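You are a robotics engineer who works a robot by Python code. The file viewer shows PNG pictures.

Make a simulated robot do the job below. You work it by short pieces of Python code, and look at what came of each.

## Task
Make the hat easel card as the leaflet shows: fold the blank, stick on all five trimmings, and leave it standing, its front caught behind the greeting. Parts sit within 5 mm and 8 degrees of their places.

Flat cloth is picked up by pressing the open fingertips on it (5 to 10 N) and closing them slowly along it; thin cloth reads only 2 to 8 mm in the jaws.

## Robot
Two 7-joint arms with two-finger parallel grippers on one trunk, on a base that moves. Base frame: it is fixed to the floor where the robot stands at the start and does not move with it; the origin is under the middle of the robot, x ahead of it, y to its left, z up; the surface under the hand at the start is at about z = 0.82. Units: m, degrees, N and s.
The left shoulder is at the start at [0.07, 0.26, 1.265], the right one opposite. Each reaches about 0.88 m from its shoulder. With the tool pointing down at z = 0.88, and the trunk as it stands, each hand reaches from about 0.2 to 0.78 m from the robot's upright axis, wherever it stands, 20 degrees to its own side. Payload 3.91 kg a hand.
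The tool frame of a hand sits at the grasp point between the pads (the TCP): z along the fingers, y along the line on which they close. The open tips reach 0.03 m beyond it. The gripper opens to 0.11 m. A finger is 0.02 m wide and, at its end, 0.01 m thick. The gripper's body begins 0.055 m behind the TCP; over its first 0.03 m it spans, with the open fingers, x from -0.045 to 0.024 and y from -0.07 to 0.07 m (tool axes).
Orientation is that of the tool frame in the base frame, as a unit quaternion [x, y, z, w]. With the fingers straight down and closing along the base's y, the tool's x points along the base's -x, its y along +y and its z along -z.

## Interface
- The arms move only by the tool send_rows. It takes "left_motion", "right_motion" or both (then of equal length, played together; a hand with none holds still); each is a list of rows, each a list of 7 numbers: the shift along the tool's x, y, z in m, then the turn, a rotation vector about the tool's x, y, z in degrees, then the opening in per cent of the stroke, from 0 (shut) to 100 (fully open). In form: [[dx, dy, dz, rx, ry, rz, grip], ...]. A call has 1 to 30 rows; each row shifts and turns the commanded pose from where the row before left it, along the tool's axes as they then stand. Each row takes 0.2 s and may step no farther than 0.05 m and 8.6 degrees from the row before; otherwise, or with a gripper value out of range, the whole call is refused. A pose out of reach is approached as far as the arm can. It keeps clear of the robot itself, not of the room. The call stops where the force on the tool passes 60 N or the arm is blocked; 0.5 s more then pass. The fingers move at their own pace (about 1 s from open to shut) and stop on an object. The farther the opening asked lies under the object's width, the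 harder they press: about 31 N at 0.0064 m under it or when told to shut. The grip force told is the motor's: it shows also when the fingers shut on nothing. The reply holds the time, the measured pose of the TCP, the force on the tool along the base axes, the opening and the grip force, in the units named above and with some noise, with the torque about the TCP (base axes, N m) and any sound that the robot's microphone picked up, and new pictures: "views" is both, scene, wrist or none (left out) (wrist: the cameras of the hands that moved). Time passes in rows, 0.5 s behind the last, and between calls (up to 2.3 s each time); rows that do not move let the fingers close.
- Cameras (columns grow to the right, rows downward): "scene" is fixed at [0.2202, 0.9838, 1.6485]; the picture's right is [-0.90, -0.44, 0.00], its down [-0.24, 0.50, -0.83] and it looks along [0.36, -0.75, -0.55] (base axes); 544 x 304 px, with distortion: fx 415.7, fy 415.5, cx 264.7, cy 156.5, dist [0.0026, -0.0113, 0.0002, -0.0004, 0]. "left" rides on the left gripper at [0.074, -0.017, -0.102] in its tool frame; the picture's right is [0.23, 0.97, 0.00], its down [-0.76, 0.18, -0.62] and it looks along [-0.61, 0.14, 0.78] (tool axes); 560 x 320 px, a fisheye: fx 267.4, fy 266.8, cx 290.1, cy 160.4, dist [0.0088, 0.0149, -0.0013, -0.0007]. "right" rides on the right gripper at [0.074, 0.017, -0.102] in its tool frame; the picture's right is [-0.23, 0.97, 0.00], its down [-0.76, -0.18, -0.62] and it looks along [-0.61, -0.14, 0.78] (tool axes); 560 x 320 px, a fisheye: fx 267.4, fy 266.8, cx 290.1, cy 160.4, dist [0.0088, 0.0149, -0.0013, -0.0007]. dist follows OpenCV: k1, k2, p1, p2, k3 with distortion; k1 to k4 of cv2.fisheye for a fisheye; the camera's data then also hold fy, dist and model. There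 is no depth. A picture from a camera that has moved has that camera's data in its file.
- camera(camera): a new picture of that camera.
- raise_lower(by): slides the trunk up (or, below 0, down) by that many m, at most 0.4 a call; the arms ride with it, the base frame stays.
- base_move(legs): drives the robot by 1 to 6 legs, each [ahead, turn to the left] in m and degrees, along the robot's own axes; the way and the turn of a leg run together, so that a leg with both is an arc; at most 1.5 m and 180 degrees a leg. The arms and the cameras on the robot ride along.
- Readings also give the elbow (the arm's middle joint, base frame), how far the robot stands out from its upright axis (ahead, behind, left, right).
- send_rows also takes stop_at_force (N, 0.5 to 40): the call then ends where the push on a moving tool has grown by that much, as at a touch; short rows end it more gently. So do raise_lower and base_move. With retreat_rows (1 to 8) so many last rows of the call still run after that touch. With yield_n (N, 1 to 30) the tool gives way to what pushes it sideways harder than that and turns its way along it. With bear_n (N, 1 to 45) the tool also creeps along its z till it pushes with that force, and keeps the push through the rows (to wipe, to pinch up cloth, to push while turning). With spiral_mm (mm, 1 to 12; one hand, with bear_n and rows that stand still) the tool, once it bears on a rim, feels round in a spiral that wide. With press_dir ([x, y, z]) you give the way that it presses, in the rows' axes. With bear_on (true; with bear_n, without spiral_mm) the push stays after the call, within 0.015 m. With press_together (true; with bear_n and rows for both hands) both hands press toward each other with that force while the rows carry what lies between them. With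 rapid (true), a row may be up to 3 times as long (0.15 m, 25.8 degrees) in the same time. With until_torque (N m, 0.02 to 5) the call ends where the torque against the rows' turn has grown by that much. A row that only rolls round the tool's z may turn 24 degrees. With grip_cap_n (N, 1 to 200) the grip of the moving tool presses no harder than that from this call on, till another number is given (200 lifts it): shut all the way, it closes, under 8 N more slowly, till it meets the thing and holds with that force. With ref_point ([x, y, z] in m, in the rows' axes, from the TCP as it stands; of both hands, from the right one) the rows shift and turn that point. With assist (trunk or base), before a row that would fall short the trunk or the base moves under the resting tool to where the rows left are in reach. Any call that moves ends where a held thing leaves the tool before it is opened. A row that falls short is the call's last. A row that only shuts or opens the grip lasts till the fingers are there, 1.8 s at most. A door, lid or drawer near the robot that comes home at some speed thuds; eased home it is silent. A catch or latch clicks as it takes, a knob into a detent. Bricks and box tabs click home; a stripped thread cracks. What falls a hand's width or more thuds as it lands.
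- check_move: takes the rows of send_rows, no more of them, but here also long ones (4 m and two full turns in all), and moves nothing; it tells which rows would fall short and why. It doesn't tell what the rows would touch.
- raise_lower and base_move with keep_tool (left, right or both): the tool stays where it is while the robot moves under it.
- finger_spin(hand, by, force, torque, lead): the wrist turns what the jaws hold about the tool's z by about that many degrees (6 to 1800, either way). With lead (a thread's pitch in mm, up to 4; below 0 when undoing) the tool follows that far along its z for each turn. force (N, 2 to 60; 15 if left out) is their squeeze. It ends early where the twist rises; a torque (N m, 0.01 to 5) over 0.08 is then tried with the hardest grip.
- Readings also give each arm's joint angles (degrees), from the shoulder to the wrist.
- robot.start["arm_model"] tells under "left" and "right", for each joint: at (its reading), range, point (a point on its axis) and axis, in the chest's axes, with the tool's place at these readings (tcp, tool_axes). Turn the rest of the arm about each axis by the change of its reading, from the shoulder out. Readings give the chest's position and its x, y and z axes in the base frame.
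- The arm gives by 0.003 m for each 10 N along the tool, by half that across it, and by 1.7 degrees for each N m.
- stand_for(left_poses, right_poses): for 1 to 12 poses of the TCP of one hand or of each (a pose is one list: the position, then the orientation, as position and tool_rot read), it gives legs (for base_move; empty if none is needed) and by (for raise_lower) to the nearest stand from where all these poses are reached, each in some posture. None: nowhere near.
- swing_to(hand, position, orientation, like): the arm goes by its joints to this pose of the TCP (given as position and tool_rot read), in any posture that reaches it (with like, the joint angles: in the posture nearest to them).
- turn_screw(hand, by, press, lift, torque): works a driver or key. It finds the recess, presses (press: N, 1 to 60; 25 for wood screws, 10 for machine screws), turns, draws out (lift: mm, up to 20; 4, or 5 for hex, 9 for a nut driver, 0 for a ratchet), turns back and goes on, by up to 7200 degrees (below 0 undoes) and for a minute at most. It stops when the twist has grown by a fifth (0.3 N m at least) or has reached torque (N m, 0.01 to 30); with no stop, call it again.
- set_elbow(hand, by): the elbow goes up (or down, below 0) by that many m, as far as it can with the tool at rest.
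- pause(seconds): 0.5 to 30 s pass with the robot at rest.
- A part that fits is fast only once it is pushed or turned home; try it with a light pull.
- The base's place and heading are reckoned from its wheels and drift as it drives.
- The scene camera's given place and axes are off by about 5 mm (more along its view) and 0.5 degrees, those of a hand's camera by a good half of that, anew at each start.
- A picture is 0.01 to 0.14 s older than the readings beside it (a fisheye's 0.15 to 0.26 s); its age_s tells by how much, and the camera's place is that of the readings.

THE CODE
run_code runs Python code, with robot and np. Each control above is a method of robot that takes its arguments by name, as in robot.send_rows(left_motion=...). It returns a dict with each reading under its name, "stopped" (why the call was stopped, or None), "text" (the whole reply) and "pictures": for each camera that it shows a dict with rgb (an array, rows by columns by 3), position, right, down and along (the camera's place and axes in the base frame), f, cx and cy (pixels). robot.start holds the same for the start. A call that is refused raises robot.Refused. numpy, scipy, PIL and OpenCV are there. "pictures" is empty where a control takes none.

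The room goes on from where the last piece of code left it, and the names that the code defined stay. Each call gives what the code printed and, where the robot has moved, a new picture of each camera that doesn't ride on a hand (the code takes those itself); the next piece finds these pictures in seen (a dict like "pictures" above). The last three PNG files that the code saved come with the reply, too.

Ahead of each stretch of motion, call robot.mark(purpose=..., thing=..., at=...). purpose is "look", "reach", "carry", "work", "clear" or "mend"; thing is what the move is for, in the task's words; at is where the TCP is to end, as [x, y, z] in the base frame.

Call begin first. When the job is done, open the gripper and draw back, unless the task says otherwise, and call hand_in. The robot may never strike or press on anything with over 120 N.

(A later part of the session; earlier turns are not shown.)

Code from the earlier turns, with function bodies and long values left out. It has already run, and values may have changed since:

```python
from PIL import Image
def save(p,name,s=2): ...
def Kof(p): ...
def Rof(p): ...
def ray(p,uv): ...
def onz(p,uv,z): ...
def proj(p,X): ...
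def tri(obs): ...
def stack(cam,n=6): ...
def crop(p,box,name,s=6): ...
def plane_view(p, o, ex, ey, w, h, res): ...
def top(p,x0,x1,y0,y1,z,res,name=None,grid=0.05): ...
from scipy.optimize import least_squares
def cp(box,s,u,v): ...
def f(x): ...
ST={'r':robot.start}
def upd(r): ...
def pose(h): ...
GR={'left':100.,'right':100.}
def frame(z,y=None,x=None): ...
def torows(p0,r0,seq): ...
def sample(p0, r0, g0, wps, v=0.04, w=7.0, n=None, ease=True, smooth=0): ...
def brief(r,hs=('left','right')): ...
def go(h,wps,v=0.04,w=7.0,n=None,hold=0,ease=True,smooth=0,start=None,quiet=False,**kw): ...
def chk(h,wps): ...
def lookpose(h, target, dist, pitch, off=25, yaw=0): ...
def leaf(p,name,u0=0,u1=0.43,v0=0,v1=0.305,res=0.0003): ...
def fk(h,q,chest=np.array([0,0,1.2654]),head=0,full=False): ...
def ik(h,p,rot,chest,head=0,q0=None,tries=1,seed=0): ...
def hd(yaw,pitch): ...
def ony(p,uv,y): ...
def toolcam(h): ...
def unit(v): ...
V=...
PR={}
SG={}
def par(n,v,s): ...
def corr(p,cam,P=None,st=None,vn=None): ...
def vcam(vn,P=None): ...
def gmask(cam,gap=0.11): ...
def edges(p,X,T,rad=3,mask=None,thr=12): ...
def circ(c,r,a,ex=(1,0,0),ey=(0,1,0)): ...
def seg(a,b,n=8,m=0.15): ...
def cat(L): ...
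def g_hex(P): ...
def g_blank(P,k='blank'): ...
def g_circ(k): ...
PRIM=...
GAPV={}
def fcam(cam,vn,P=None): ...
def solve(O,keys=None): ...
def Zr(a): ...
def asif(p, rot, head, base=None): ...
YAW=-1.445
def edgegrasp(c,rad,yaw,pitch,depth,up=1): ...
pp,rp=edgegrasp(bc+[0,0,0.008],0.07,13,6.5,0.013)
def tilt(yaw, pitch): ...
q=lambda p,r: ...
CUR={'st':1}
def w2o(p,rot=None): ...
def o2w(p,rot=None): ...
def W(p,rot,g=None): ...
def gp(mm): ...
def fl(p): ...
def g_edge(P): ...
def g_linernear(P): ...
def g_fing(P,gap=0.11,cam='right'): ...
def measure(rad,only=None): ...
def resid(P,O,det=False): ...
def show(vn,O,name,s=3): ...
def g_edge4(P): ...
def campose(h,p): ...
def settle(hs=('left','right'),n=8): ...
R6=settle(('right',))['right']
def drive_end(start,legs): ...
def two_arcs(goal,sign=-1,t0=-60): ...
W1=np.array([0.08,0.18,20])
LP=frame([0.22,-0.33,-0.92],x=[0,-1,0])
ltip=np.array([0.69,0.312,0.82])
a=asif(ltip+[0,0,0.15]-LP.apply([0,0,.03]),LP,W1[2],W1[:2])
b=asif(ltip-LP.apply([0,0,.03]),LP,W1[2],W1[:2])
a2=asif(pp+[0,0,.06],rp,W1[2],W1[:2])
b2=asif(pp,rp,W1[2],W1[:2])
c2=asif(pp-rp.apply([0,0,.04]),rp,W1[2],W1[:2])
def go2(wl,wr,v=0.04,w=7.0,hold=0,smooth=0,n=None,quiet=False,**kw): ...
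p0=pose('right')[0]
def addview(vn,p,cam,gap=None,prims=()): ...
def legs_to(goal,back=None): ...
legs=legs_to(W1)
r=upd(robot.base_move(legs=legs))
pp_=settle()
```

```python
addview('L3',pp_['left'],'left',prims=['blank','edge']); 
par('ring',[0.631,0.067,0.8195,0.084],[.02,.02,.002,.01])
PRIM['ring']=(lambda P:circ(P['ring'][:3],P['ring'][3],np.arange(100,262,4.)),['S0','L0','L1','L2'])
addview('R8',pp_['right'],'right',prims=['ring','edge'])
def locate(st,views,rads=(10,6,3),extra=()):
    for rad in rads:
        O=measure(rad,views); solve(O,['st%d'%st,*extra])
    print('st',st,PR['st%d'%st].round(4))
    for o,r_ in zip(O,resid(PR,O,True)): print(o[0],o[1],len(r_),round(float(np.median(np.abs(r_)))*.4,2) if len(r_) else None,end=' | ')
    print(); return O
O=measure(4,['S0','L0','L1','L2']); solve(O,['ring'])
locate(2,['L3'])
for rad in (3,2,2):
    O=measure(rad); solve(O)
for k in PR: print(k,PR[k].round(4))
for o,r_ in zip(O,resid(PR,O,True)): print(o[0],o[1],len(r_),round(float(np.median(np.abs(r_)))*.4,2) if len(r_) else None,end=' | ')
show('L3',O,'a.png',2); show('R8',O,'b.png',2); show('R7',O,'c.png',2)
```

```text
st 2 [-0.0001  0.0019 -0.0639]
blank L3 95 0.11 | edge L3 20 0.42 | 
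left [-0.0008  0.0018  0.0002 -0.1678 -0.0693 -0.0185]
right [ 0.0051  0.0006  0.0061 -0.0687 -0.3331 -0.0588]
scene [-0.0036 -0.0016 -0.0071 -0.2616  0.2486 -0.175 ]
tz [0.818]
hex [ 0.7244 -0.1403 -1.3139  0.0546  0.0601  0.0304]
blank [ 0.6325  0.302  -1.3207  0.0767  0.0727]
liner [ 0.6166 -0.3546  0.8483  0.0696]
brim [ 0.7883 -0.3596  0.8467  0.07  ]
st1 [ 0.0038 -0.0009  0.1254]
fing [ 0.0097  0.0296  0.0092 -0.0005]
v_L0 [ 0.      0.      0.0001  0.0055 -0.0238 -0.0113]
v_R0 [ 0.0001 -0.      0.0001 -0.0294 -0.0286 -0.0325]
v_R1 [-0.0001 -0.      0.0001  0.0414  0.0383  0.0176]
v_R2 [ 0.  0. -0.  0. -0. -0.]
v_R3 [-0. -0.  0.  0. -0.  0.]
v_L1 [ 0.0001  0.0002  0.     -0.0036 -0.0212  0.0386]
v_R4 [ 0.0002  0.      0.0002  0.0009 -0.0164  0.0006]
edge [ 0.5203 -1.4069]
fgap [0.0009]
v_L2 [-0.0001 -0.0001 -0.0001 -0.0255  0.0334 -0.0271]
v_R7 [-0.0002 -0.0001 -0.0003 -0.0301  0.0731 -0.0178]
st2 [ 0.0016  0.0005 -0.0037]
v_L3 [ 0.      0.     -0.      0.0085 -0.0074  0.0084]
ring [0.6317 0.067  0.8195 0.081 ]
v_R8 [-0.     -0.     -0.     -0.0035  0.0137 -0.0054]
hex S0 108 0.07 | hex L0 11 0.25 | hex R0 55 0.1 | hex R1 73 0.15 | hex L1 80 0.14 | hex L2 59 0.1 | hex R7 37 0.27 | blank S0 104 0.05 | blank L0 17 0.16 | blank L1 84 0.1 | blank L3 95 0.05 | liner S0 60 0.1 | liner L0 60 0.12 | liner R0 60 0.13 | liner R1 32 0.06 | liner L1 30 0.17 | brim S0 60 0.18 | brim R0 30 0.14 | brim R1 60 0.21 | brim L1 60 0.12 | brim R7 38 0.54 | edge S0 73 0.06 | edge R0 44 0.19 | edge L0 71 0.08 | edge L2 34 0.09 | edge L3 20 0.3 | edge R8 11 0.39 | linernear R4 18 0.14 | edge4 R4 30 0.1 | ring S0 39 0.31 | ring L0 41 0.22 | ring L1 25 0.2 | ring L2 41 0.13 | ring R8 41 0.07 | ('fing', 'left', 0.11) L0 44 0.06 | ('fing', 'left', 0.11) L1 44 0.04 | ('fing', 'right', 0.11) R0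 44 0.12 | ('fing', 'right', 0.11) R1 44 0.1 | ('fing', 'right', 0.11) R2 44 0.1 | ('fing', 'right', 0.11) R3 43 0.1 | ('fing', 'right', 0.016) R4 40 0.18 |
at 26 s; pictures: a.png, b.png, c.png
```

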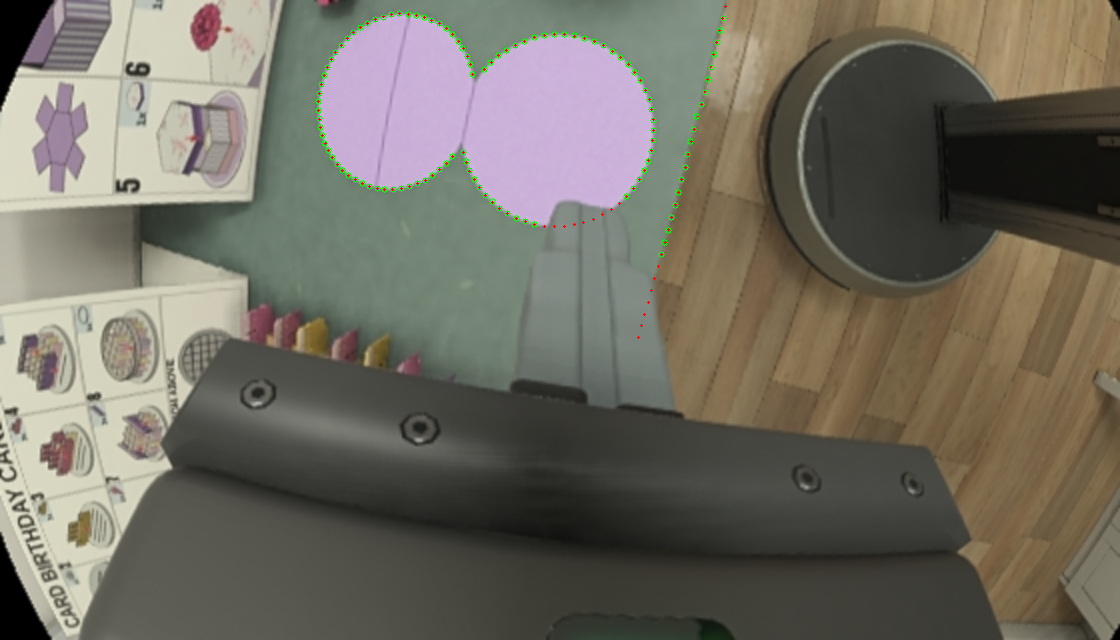

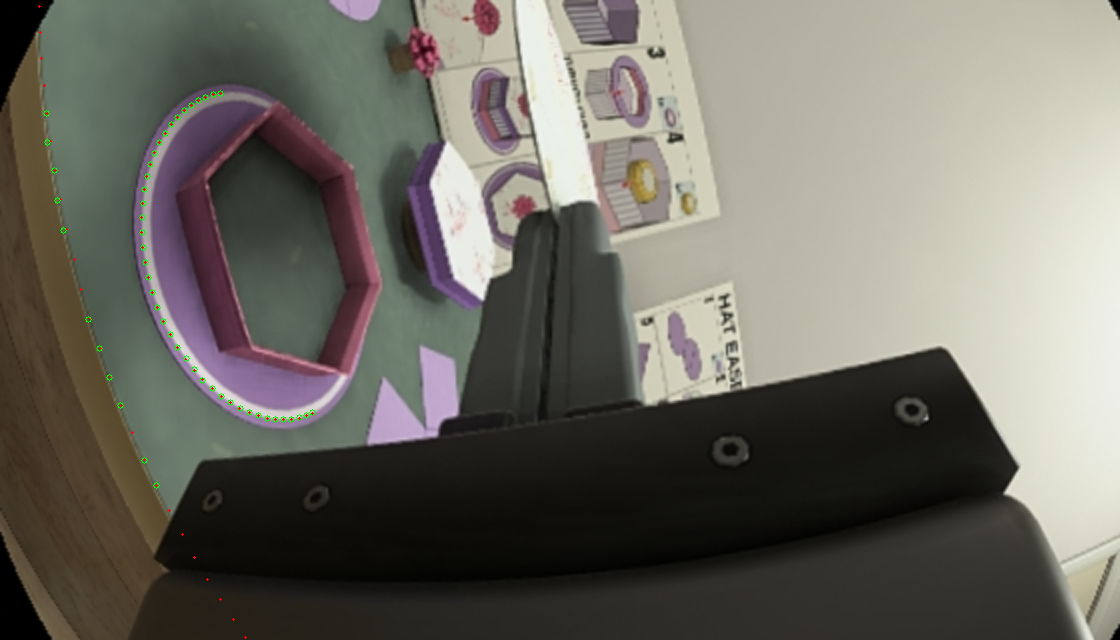

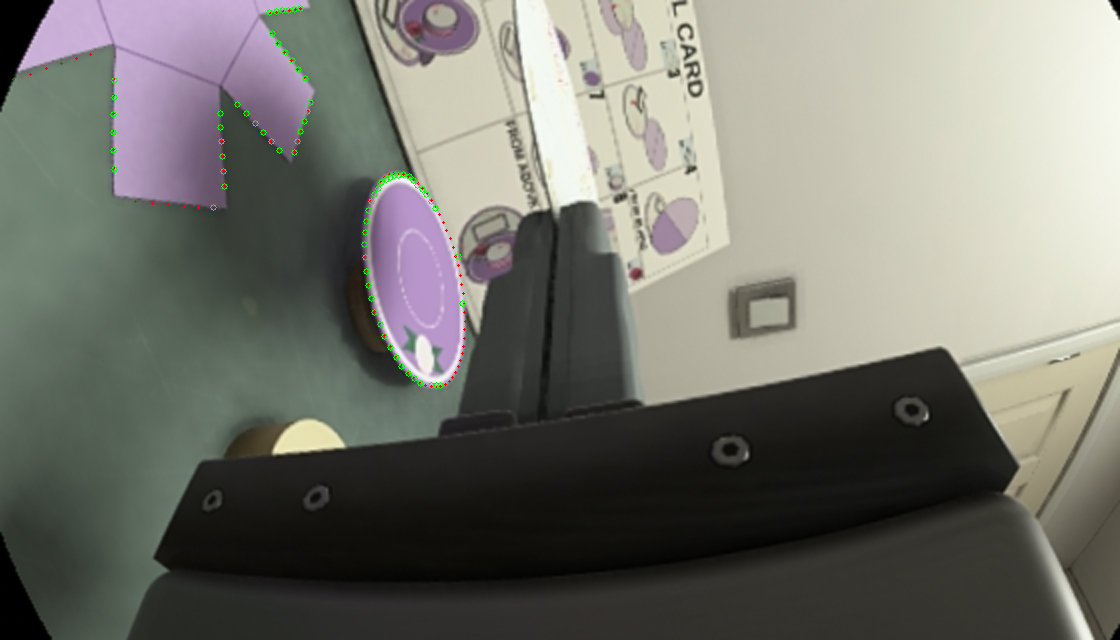

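```python
for k in SG:
    if k.startswith('v_'): SG[k]=(SG[k][0],np.array([.0007]*3+[.12]*3))
def addview(vn,p,cam,gap=None,prims=()):
    V[vn]=(p,cam,CUR['st'])
    if cam!='scene':
        par('v_'+vn,[0]*6,[.0007]*3+[.12]*3); GAPV[vn]=ST['r'][cam+'_finger_gap'] if gap is None else gap
    for k in prims: PRIM[k][1].append(vn)
del PRIM['ring']
for rad in (2,2):
    O=measure(rad); solve(O)
for k in PR: print(k,PR[k].round(4))
CUR['st']=1; a6,r6=o2w(*campose('right',R6)); CUR['st']=2
lin_t=r6.inv().apply(PR['liner'][:3]-a6); lin_t[1]=0; print('liner in tool',lin_t)
lin_rel=r6.inv()*Zr(YAW)
TZ=0.8185
bc=np.array([*PR['blank'][:2],TZ+0.001])
yaw6=np.degrees(np.arctan2(*r6.apply([0,0,1])[[1,0]])); print(yaw6)
def linerpose(tiltdeg,lift,dxy=(0,0)):
    rot=frame(hd(yaw6,tiltdeg),y=[0,0,1]); far=bc+0.0698*hd(yaw6,0)+[dxy[0],dxy[1],lift]
    return far-rot.apply(lin_t+[0,0,0.0698]),rot
p1,r1=linerpose(7,0.008); print(p1)
ltip=bc+0.058*hd(yaw6,0)
wl=[W(ltip+[0,0.0,0.11]-LP.apply([0,0,.03]),LP)]
wr=[W(p1+[0,-0.05,0.085],r1),W(p1+[0,0,0.035],r1),W(p1,r1)]
chk('left',wl); chk('right',wr)
```

```text
left [-0.0007  0.0017  0.0003 -0.1205 -0.0862  0.0456]
right [ 0.0048  0.0008  0.0062  0.1326 -0.2353  0.0042]
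scene [-0.0029 -0.001  -0.0047 -0.2371  0.2691 -0.1191]
tz [0.8187]
hex [ 0.7231 -0.14   -1.4132  0.0548  0.0596  0.0303]
blank [ 0.6318  0.3013 -1.3609  0.0765  0.0725]
liner [ 0.6155 -0.3541  0.8488  0.0695]
brim [ 0.7867 -0.359   0.8471  0.0698]
st1 [ 0.0033 -0.0012  0.1408]
fing [ 0.0097  0.0298  0.0093 -0.0004]
v_L0 [ 0.0001  0.0001  0.0004 -0.0193 -0.0219  0.0158]
v_R0 [ 0.      0.0001  0.0002 -0.0764 -0.0585 -0.0387]
v_R1 [-0.0002 -0.0002  0.0002  0.051   0.0567  0.0154]
v_R2 [ 0. -0.  0.  0.  0.  0.]
v_R3 [ 0. -0.  0. -0. -0.  0.]
v_L1 [ 0.0004  0.0005 -0.0001 -0.0361 -0.0347  0.0281]
v_R4 [0.0009 0.     0.0005 0.002  0.0003 0.0036]
edge [ 0.5196 -1.4317]
fgap [0.0008]
v_L2 [-0.0003  0.0001 -0.0003  0.0254  0.0811 -0.0612]
v_R7 [-0.0009 -0.0006 -0.0008 -0.0897  0.1054  0.0012]
st2 [0.0013 0.0001 0.0304]
v_L3 [ 0.0001  0.     -0.0001 -0.0001  0.0054  0.0142]
ring [0.631  0.067  0.8195 0.084 ]
v_R8 [-0.0001  0.     -0.      0.0057  0.0081 -0.0091]
liner in tool [0.00111417 0.         0.0877414 ]
12.775587053278482
[0.54759105 0.28107507 0.84669947]
every row is in reach
every row is in reach
at 26 s; pictures: scene
```

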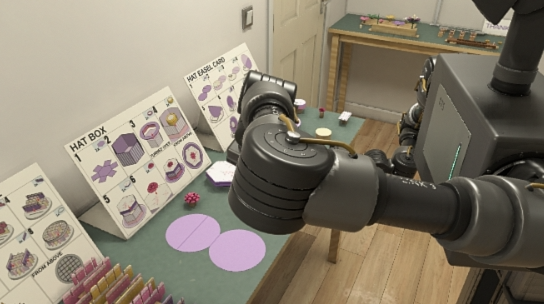

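```python
robot.mark(purpose='carry',thing='liner (patterned disc)',at=fl(w2o(p1)))
go2(wl,wr,smooth=1,hold=1)
pp_=settle(); save(pp_['right'],'a.png',2); save(pp_['left'],'b.png',3); S2=stack('scene',8)
print(o2w(pose('right')[0])-p1)
```

```text
t 28.7 stopped: None
  left p [0.6793, 0.3223, 0.9551] z [ 0.216 -0.333 -0.918] F [0.5, -0.9, -0.4] T [0.02, 0.0, -0.02] gap 0.0001 gf 23.9 q [91.3, -1.0, -108.2, 63.9, -50.6, 12.5, -131.5]
  right p [0.5471, 0.2823, 0.8469] z [ 0.969  0.216 -0.12 ] F [0.4, 0.2, -0.2] T [0.0, 0.04, 0.02] gap 0.0 gf 30.8 q [-0.6, -2.6, -56.1, 92.5, 63.3, -7.1, 85.1]
  > left joints allow a turn about the tool's z of: [70.0, -330.0]
  > right joints allow a turn about the tool's z of: [80.0, -260.0]
[0.00038911 0.00149629 0.00015053]
at 29 s; pictures: scene, a.png, b.png
```

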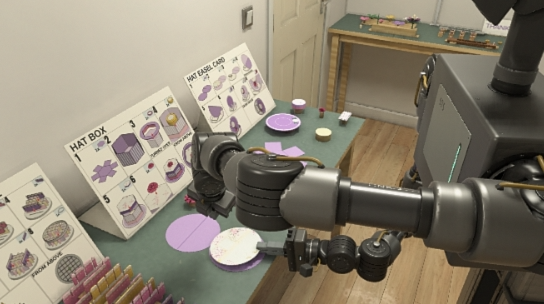

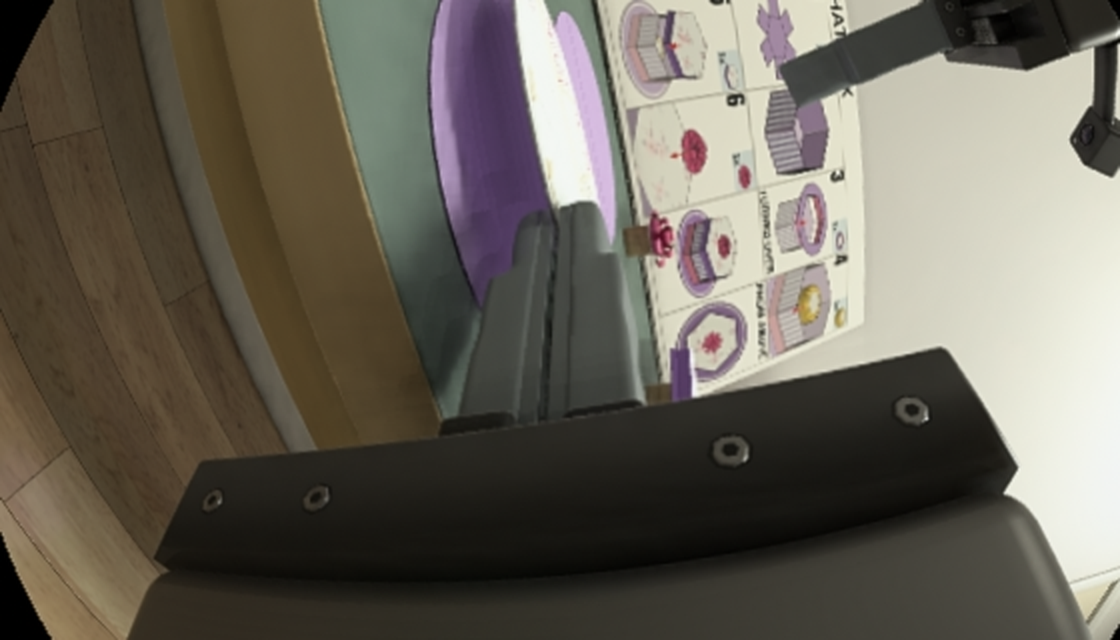

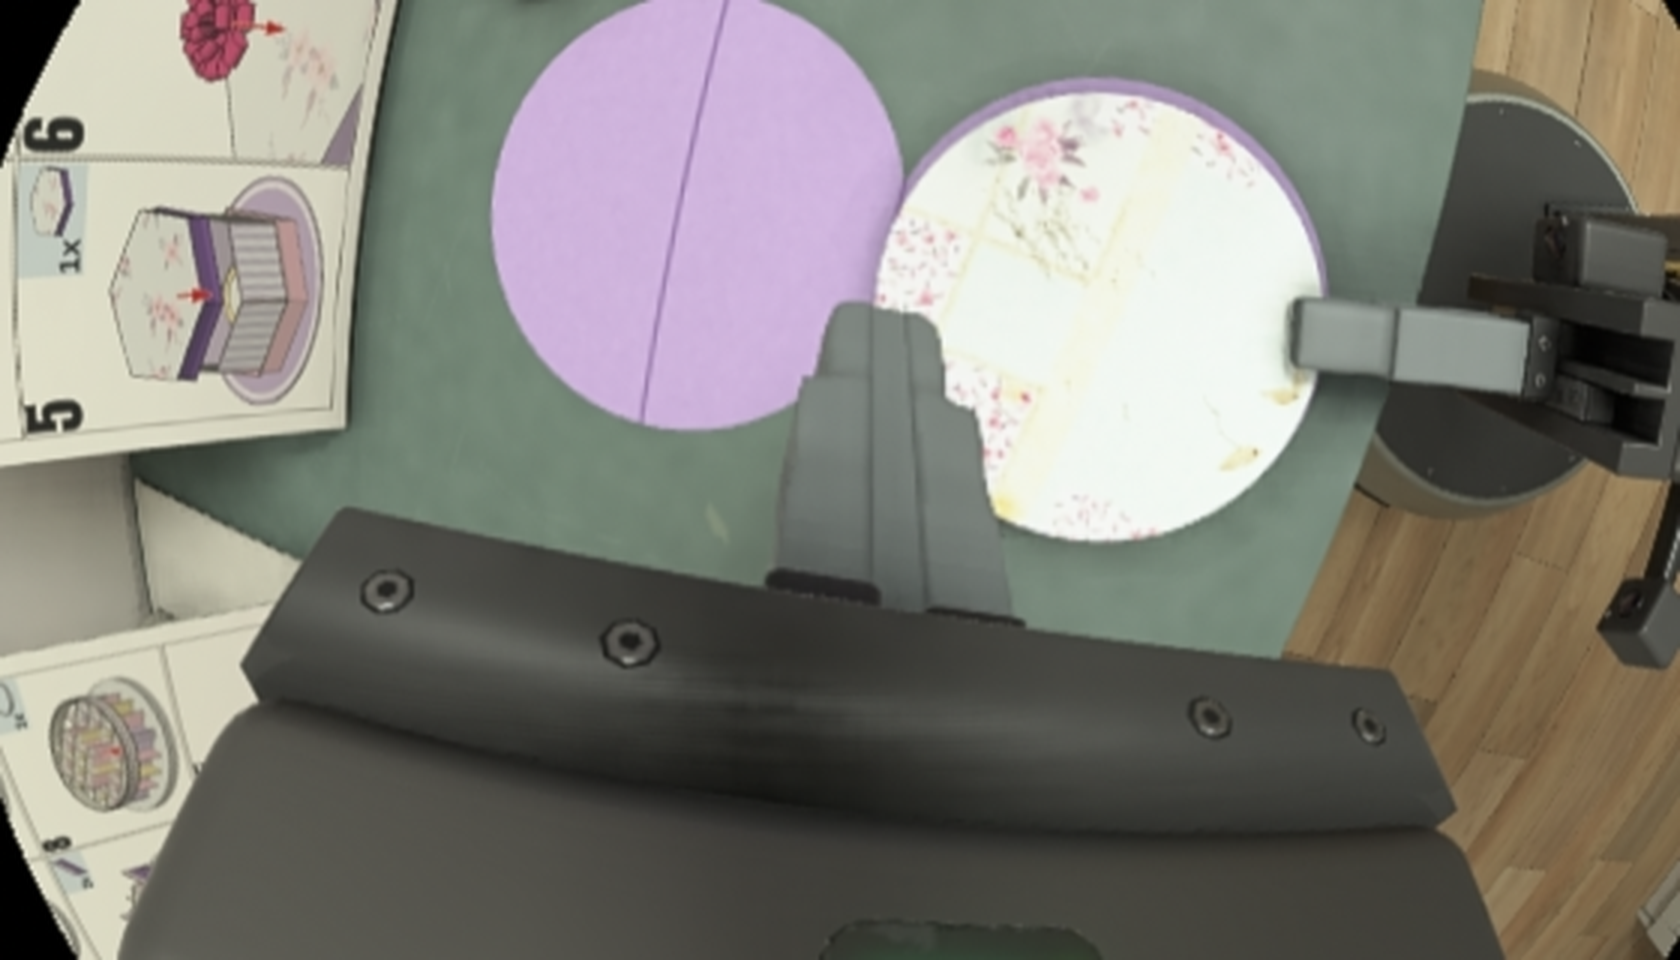

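```python
addview('L4',pp_['left'],'left'); addview('R9',pp_['right'],'right'); addview('S2',S2,'scene')
pw,rw=o2w(*pose('right'))
def disc(k,r,a0=0,a1=360,st=5.):
    def g(P):
        c=P[k]; n=unit([c[3],c[4],1]) ; ex_=unit(np.cross([0,1,0],n)); ey_=np.cross(n,ex_)
        return circ(c[:3],r,np.arange(a0,a1,st),ex_,ey_)
    return g
n_=rw.apply([0,1,0]); par('hl',[*(pw+rw.apply(lin_t)),n_[0]/n_[2],n_[1]/n_[2]],[.01,.01,.01,.03,.03])
def arcs(k,near,far):
    def g(P):
        x,y,a,r,d=P[k]; c=np.array([x,y,P['tz'][0]+.0006]); L=[]
        for a0,a1 in near: L.append(circ(c,r,a+np.arange(a0,a1,4.)))
        for a0,a1 in far: L.append(circ(c+2*d*hd(a,0),r,a+np.arange(a0,a1,4.)))
        return cat(L)
    return g
PRIM['hl']=(disc('hl',0.0696),['L4','S2']); PRIM['hlR']=(disc('hl',0.0696,120,180,3.),['R9'])
PRIM['b4']=(arcs('blank',[(250,330)],[(-150,130)]),['L4']); PRIM['b9']=(arcs('blank',[(120,175)],[]),['R9']); PRIM['bS']=(arcs('blank',[(90,170)],[(-20,150)]),['S2'])
vs=['L4','R9','S2']
for rad in (4,3,2):
    O=measure(rad,vs); solve(O,['hl','v_L4','v_R9'])
print(PR['hl'],SG['hl'][0],PR['v_L4'],PR['v_R9'],bc)
for o,r_ in zip(O,resid(PR,O,True)): print(o[0],o[1],len(r_),round(float(np.median(np.abs(r_)))*.4,2) if len(r_) else None,end=' | ')
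show('L4',O,'a.png',2); show('R9',O,'b.png',2)
```

```text
[0.6350409  0.3033479  0.83478169 0.10608857 0.0340869 ] [0.63269437 0.30286631 0.83629485 0.11757567 0.02930879] [ 0.00048349 -0.00007267  0.00012527 -0.00424562  0.01683837  0.01313729] [-0.00063896  0.00015511 -0.00156795  0.00046867  0.11833977  0.0088286 ] [0.63176869 0.30130449 0.8195    ]
hl L4 52 0.09 | hl S2 67 0.1 | hlR R9 15 0.1 | b4 L4 78 0.08 | b9 R9 10 0.18 | bS S2 58 0.09 |
at 29 s; pictures: a.png, b.png
```

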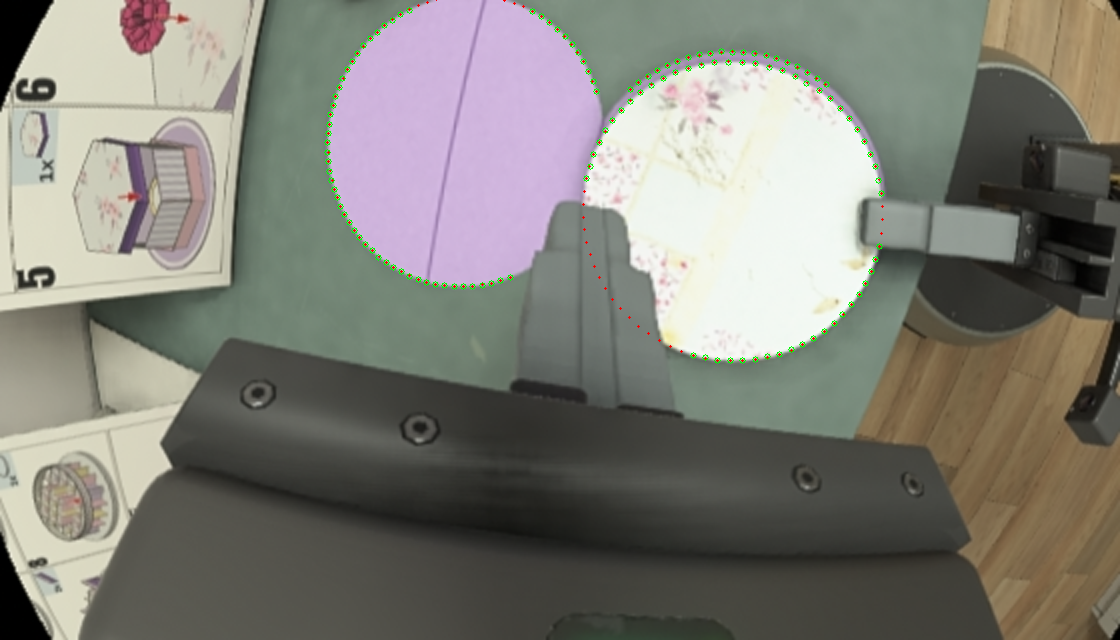

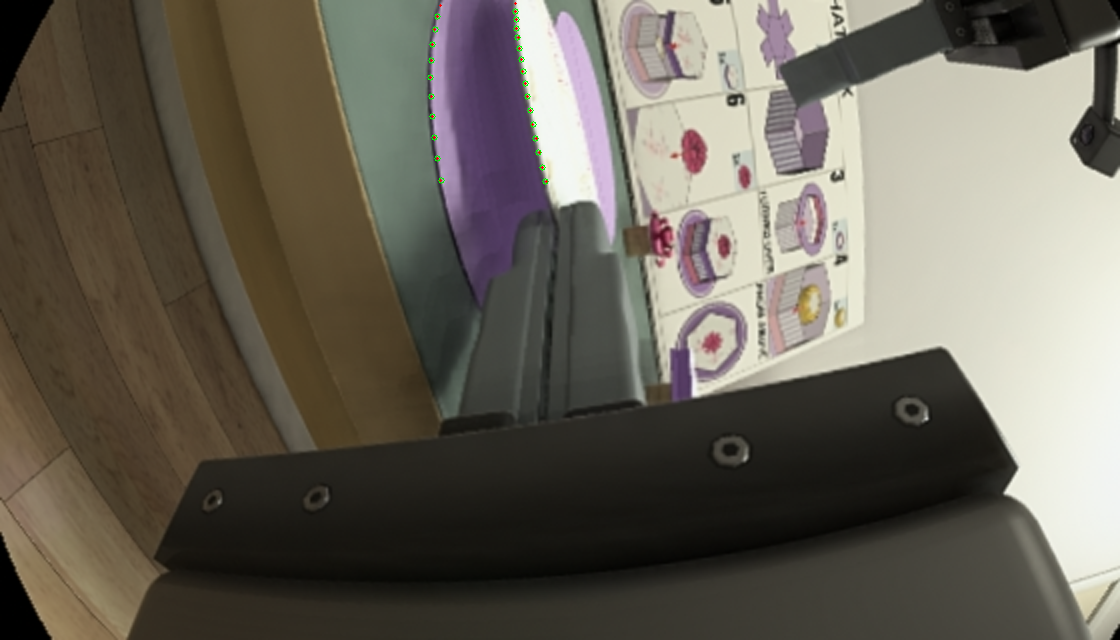

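```python
def lowcorner(rot,gap=0):
    c=np.array([[sx*.0095,sy*(gap/2+.009),.03] for sx in (1,-1) for sy in (1,-1)]); w_=rot.apply(c); return c[w_[:,2].argmin()]
pr0,rr0=pose('right')
d=np.array([0.6315-PR['hl'][0],0.3013-PR['hl'][1],-0.0066])
lt=bc+0.057*hd(yaw6,0); lt[2]=0.8215
plp=lt-LP.apply(lowcorner(LP)); print(lowcorner(LP),plp)
robot.mark(purpose='carry',thing='liner (patterned disc)',at=fl(pr0+d))
go2([W(plp+[0,0,0.025],LP),W(plp+[0,0,0.008],LP)],[(pr0+d*[1,1,0.3],None,None),(pr0+d,None,None)],v=0.025,hold=1)
pp_=settle(); S3=stack('scene',8); print(pose('right')[0]-pr0,d, o2w(pose('left')[0])-plp)
save(pp_['right'],'a.png',2); save(pp_['left'],'b.png',3)
addview('L5',pp_['left'],'left'); addview('R10',pp_['right'],'right'); addview('S3',S3,'scene')
par('hl2',PR['hl']+np.r_[d,0,0],[.01,.01,.002,.02,.02])
PRIM['hl2']=(disc('hl2',0.0696),['L5','S3']); PRIM['b5']=(arcs('blank',[(60,150)],[(-150,150)]),['L5'])
for rad in (5,3,2):
    O=measure(rad,['L5','S3']); solve(O,['hl2','v_L5'])
print(PR['hl2'],PR['v_L5'],bc); show('L5',O,'b.png',3)
```

```text
[-0.0095  0.009   0.03  ] [0.68879519 0.31482097 0.85418565]
t 30.1 stopped: None
  left p [0.6883, 0.314, 0.8621] z [ 0.225 -0.327 -0.918] F [-0.3, 0.1, 0.2] T [0.01, 0.02, -0.02] gap 0.0001 gf 24.1 q [81.9, -6.3, -113.7, 51.6, -43.7, 12.2, -136.4]
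  right p [0.5443, 0.2774, 0.8395] z [ 0.968  0.218 -0.12 ] F [0.1, -0.1, 0.1] T [0.0, 0.0, -0.03] gap 0.0 gf 30.0 q [-1.3, -2.3, -56.1, 91.9, 63.1, -6.3, 86.0]
  > left joints allow a turn about the tool's z of: [60.0, -360.0]
  > right joints allow a turn about the tool's z of: [80.0, -260.0]
[-0.00374 -0.00534 -0.00728] [-0.0035409 -0.0020479 -0.0066   ] [-0.0008928   0.00125466  0.00839435]
[0.63086888 0.30050187 0.82818546 0.10449636 0.02487265] [ 0.00172661 -0.00197916  0.00061771 -0.21406754 -0.13286667 -0.07399345] [0.63176869 0.30130449 0.8195    ]
at 30 s; pictures: scene, a.png, b.png
```

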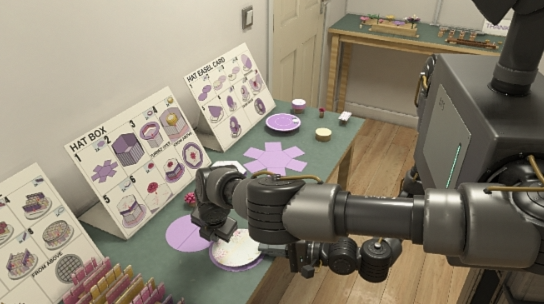

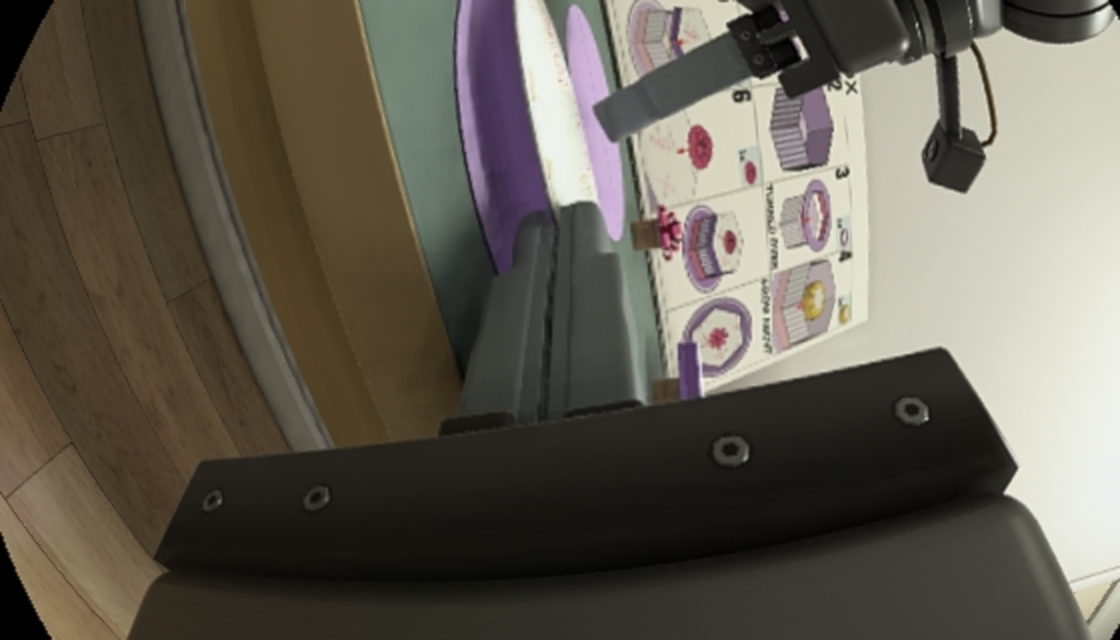

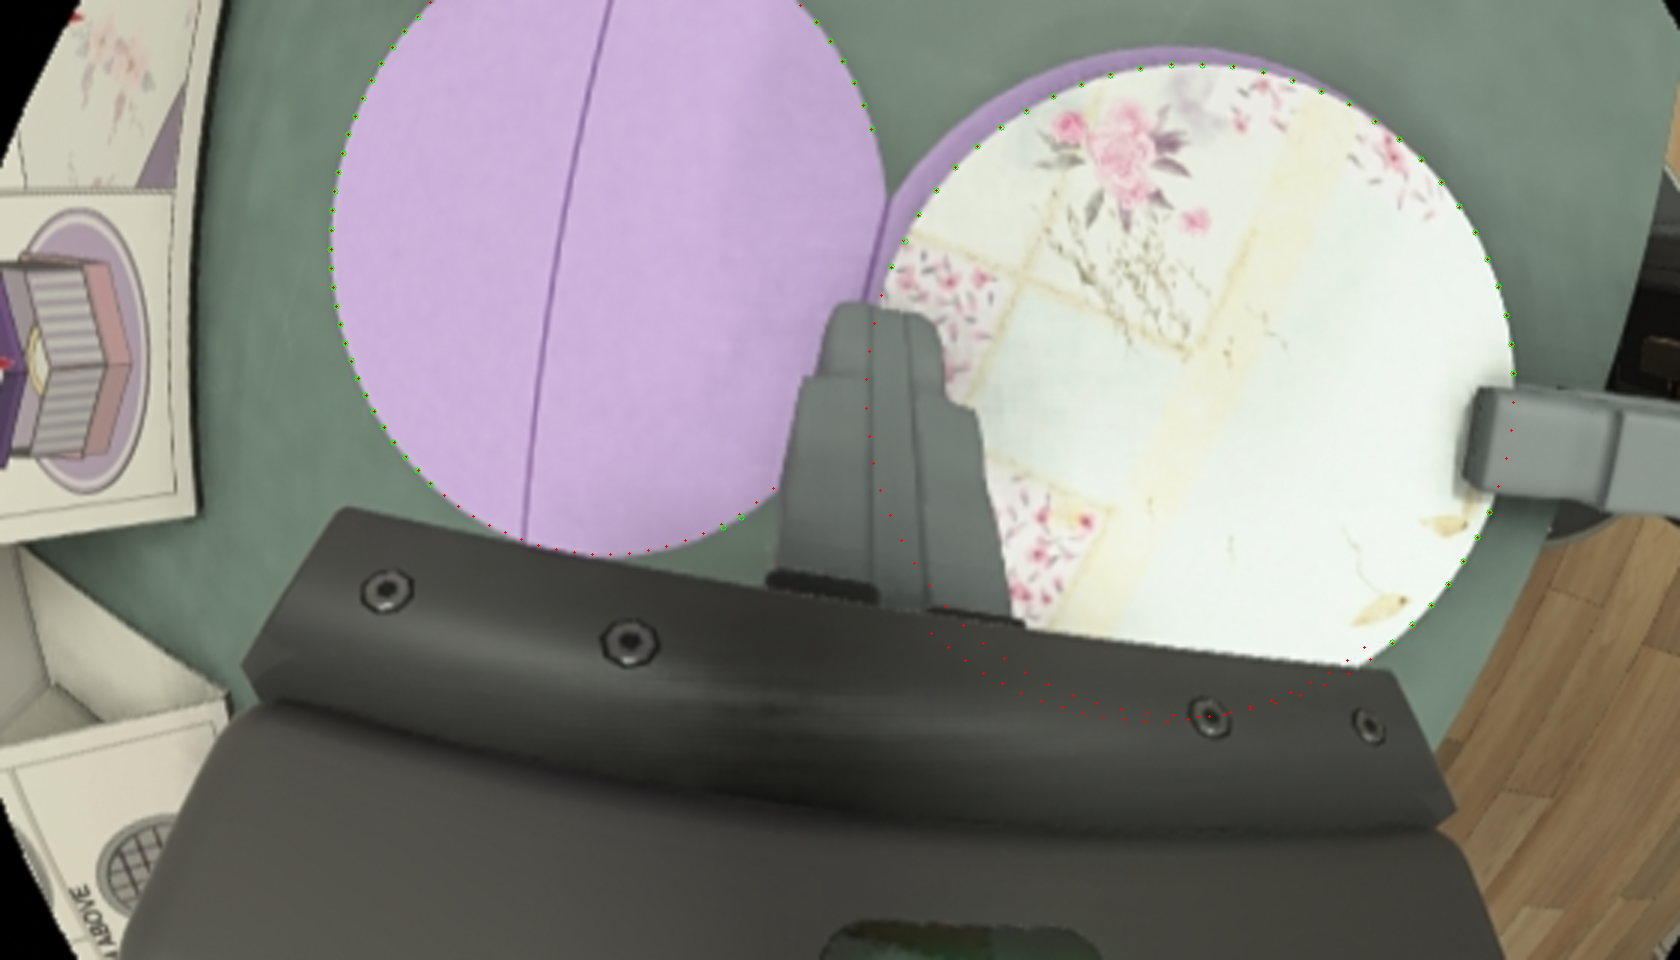

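```python
PRIM['b5']=(arcs('blank',[(265,335)],[(-150,150)]),['L5'])
for rad in (3,2):
    O=measure(rad,['L5','S3']); solve(O,['hl2','v_L5'])
print(PR['hl2'],PR['v_L5'],bc)
par('blank3',PR['blank'].copy(),[.01,.01,3,.0001,.0001]); PRIM['b3']=(arcs('blank3',[(90,160)],[(-20,150)]),['S3'])
O=measure(3,['S3']); solve([o for o in O if o[0]=='b3'],['blank3']); print(PR['blank3'],PR['blank'])
def dn(h,d=(0,0,-1)): return fl(pose(h)[1].inv().apply(unit(d)))
def still(h,n): return [[0,0,0,0,0,0,GR[h]]]*n
def shift(h,d,n=1,g=None):
    e=pose(h)[1].inv().apply(d)/n; g=GR[h] if g is None else g
    return [[*fl(e),0,0,0,g]]*n
robot.mark(purpose='work',thing='liner (patterned disc)',at=fl(w2o(plp)))
r=upd(robot.send_rows(left_motion=shift('left',[0,0,-0.003],1)+still('left',5),bear_n=3,bear_on=True,press_dir=dn('left'))); brief(r)
pp_={h:stack(h,4) for h in ('left','right')}; save(pp_['right'],'a.png',2); save(pp_['left'],'b.png',2)
```

```text
[0.63124979 0.29991569 0.82786233 0.10368846 0.0284044 ] [ 0.002175   -0.00251247  0.00034668 -0.2226703  -0.13443112  0.03238802] [0.63176869 0.30130449 0.8195    ]
[0.63196336 0.29394645 1.53089425 0.07651505 0.07253606] [ 0.63176869  0.30130449 -1.36094865  0.07652418  0.07254837]
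t 31.6 stopped: None
  left p [0.6875, 0.3134, 0.8547] z [ 0.225 -0.327 -0.918] F [0.3, -0.9, 3.5] T [0.01, 0.02, -0.05] gap 0.0001 gf 24.3 q [81.0, -6.6, -114.2, 50.5, -43.1, 12.4, -136.9]
  right p [0.5446, 0.2771, 0.8393] z [ 0.968  0.217 -0.123] F [-0.4, 0.3, -1.0] T [0.02, 0.06, 0.06] gap 0.0 gf 30.2 q [-1.2, -2.3, -56.0, 91.9, 63.1, -6.4, 86.0]
  > left joints allow a turn about the tool's z of: [60.0, -360.0]
at 32 s; pictures: scene, a.png, b.png
```

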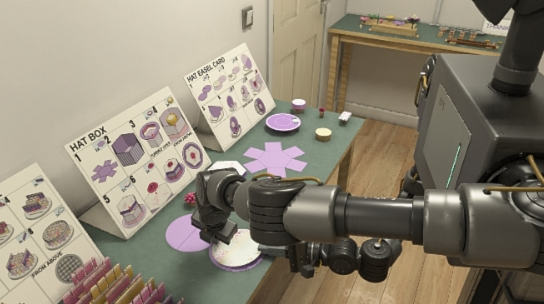

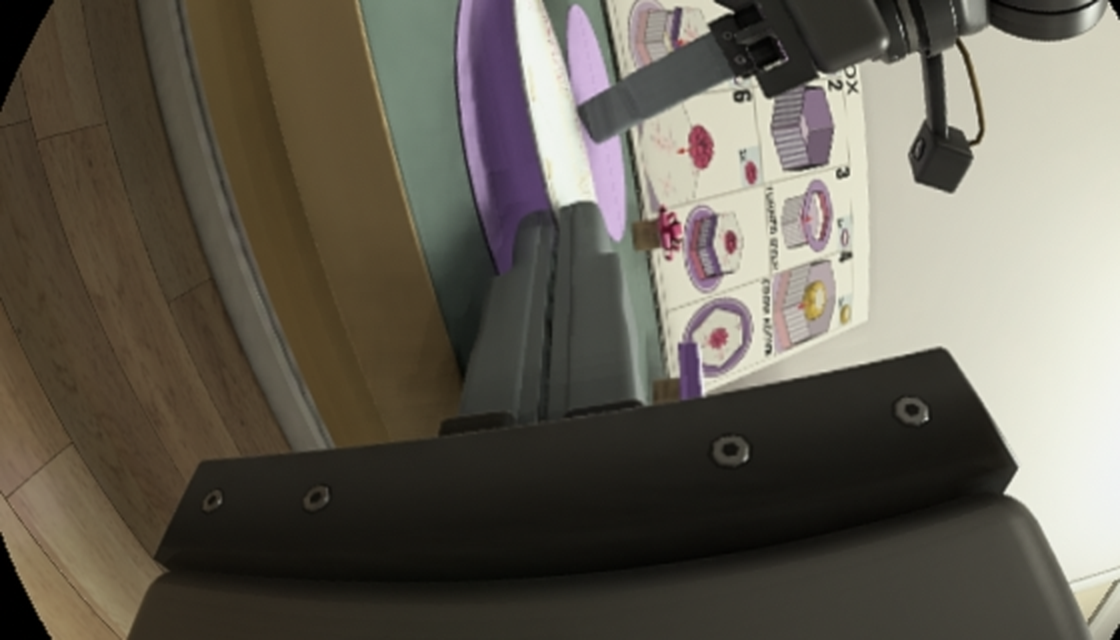

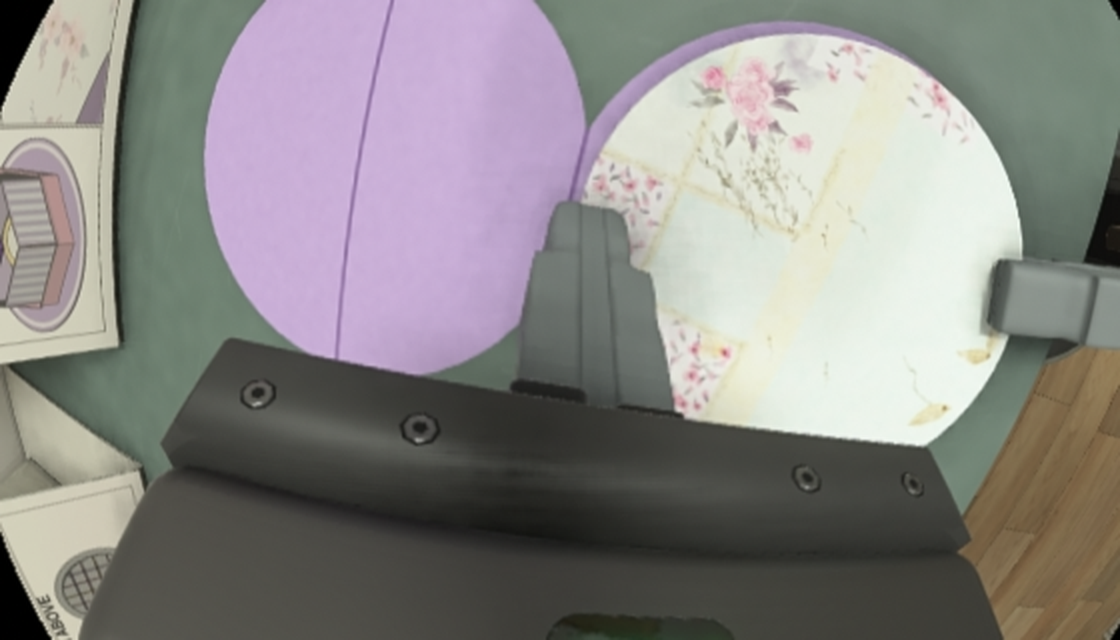

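```python
pr0,rr0=pose('right'); back=-hd(yaw6,0)
robot.mark(purpose='clear',thing='liner (patterned disc)',at=fl(pr0+back*0.04))
rows=shift('right',[0,0,0.002],1,gp(5))+shift('right',[0,0,0],2,gp(5))+shift('right',back*0.02,4,gp(5))+shift('right',back*0.02+[0,0,.006],2,gp(5))
r=upd(robot.send_rows(right_motion=rows)); GR['right']=gp(5); brief(r)
pp_={h:stack(h,4) for h in ('left','right')}; save(pp_['right'],'a.png',2); save(pp_['left'],'b.png',3)
```

```text
t 33.8 stopped: None
  left p [0.6878, 0.3127, 0.8541] z [ 0.224 -0.326 -0.919] F [0.0, 0.6, 3.4] T [0.03, -0.02, 0.0] gap 0.0001 gf 23.9 q [80.9, -6.8, -114.3, 50.1, -43.0, 12.5, -137.0]
  right p [0.5049, 0.269, 0.8475] z [ 0.968  0.217 -0.123] F [-0.7, 0.1, 0.6] T [0.01, 0.01, -0.01] gap 0.0041 gf 0.1 q [-5.5, -1.7, -59.4, 97.0, 66.3, -4.3, 82.3]
  > right joints allow a turn about the tool's z of: [90.0, -260.0]
at 35 s; pictures: scene, a.png, b.png
```

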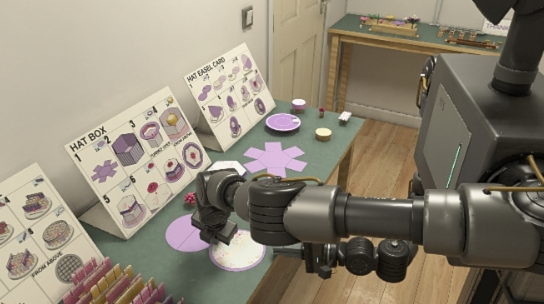

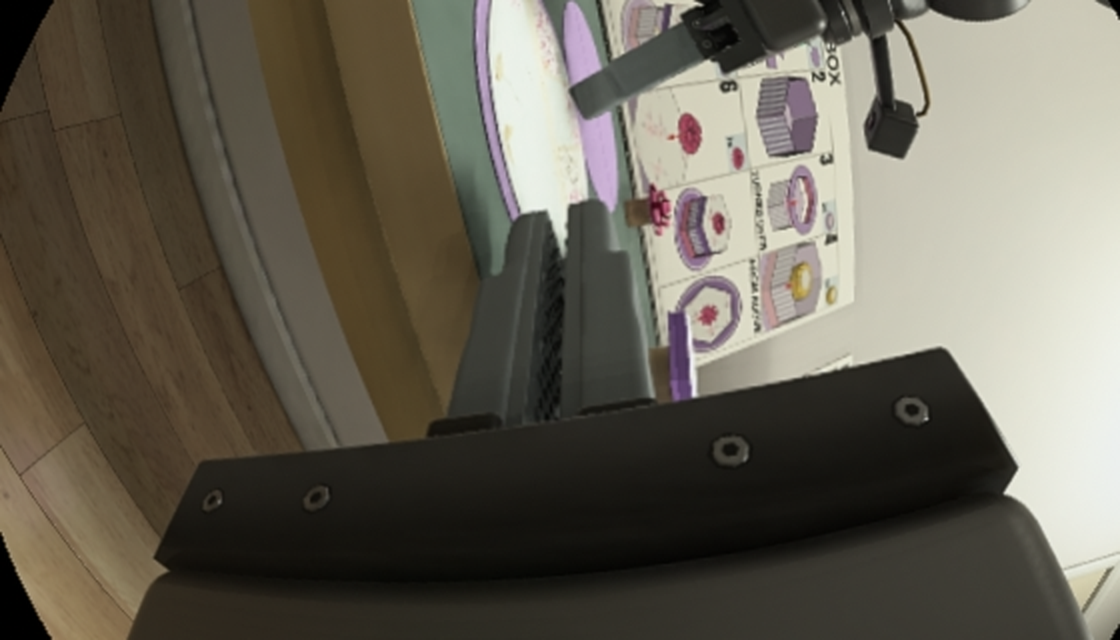

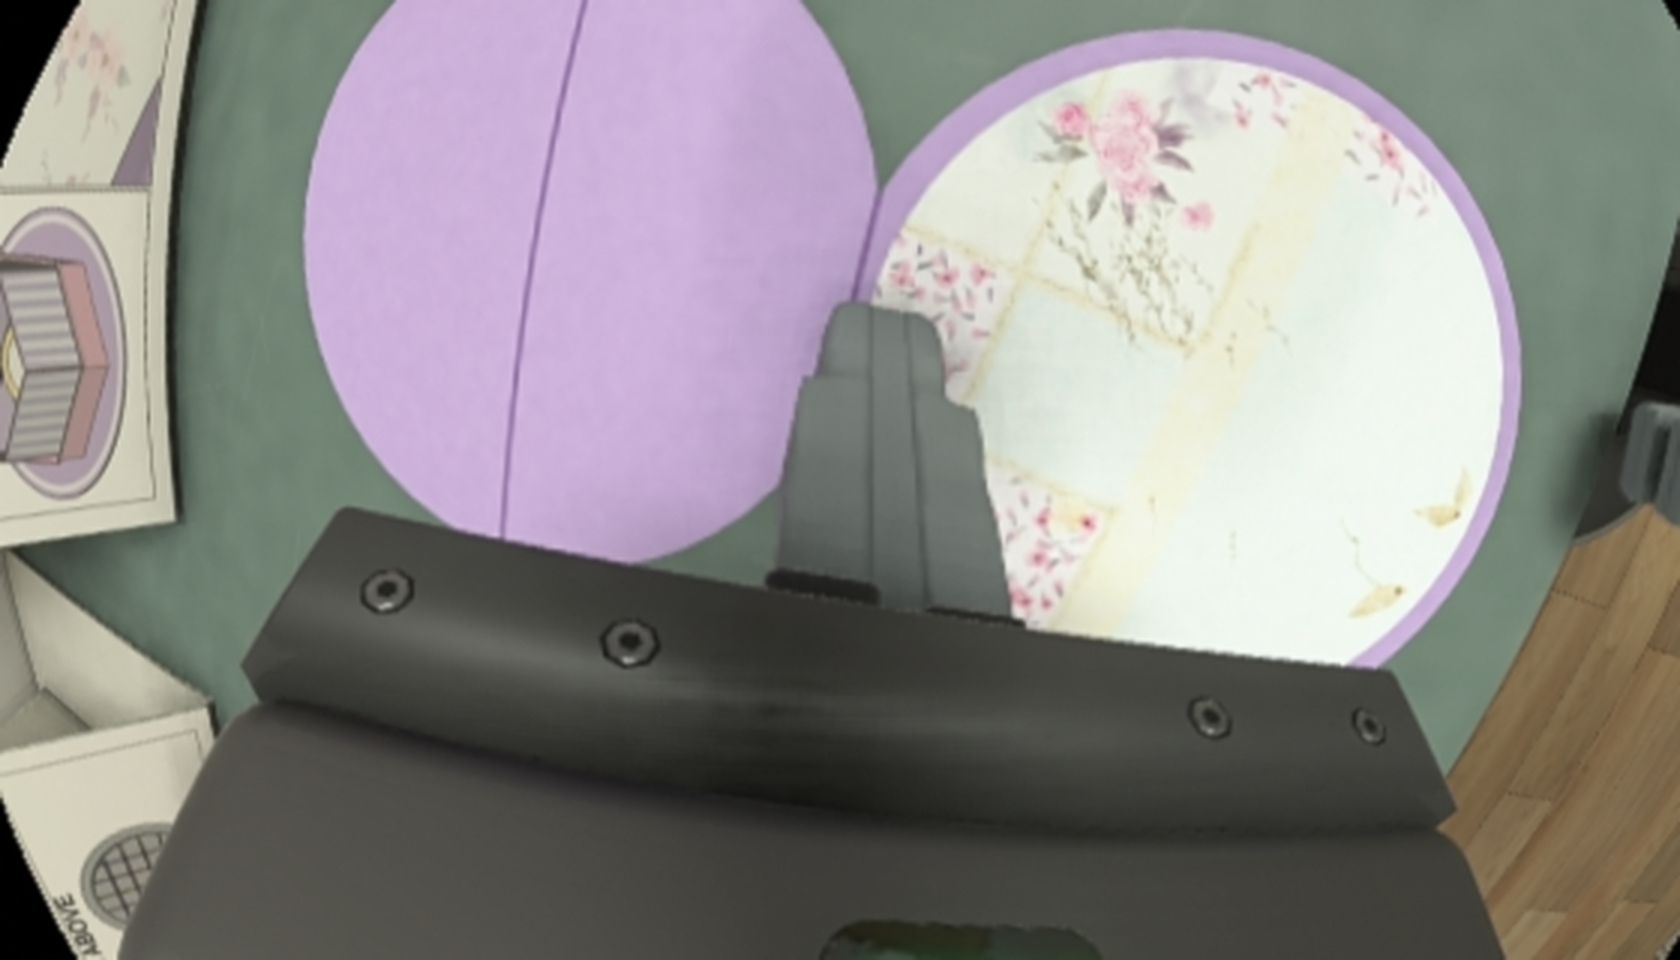

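```python
addview('L6',pp_['left'],'left')
par('ln',[0.631,0.300,0.8196,0,0],[.01,.01,.0003,1e-4,1e-4])
PRIM['ln']=(disc('ln',0.0696),['L6']); PRIM['b6']=(arcs('blank',[(150,335)],[(-150,150)]),['L6']); PR['v_L6']=PR['v_L5'].copy()
for rad in (4,2):
    O=measure(rad,['L6']); solve(O,['ln','v_L6'])
print('liner offset mm',(PR['ln'][:2]-bc[:2])*1000,PR['v_L6'])
for o,r_ in zip(O,resid(PR,O,True)): print(o[0],o[1],len(r_),round(float(np.median(np.abs(r_)))*.4,2) if len(r_) else None,end=' | ')
show('L6',O,'a.png',2)
# trimmings at the right, from the earlier views
c1=vcam('R1'); c0=vcam('R0'); cs=vcam('S0'); cl=vcam('L0')
im=[top(c,0.53,0.85,-0.58,-0.46,0.852,0.0003,grid=0.02) for c in (c0,c1,cl,cs)]
Image.fromarray(np.hstack(im)).save('b.png')
```

```text
liner offset mm [-1.08879338 -1.34641939] [ 0.00165917 -0.001492   -0.00047381 -0.10745936 -0.01993577  0.04578072]
ln L6 41 0.07 | b6 L6 79 0.13 |
at 35 s; pictures: a.png, b.png
```

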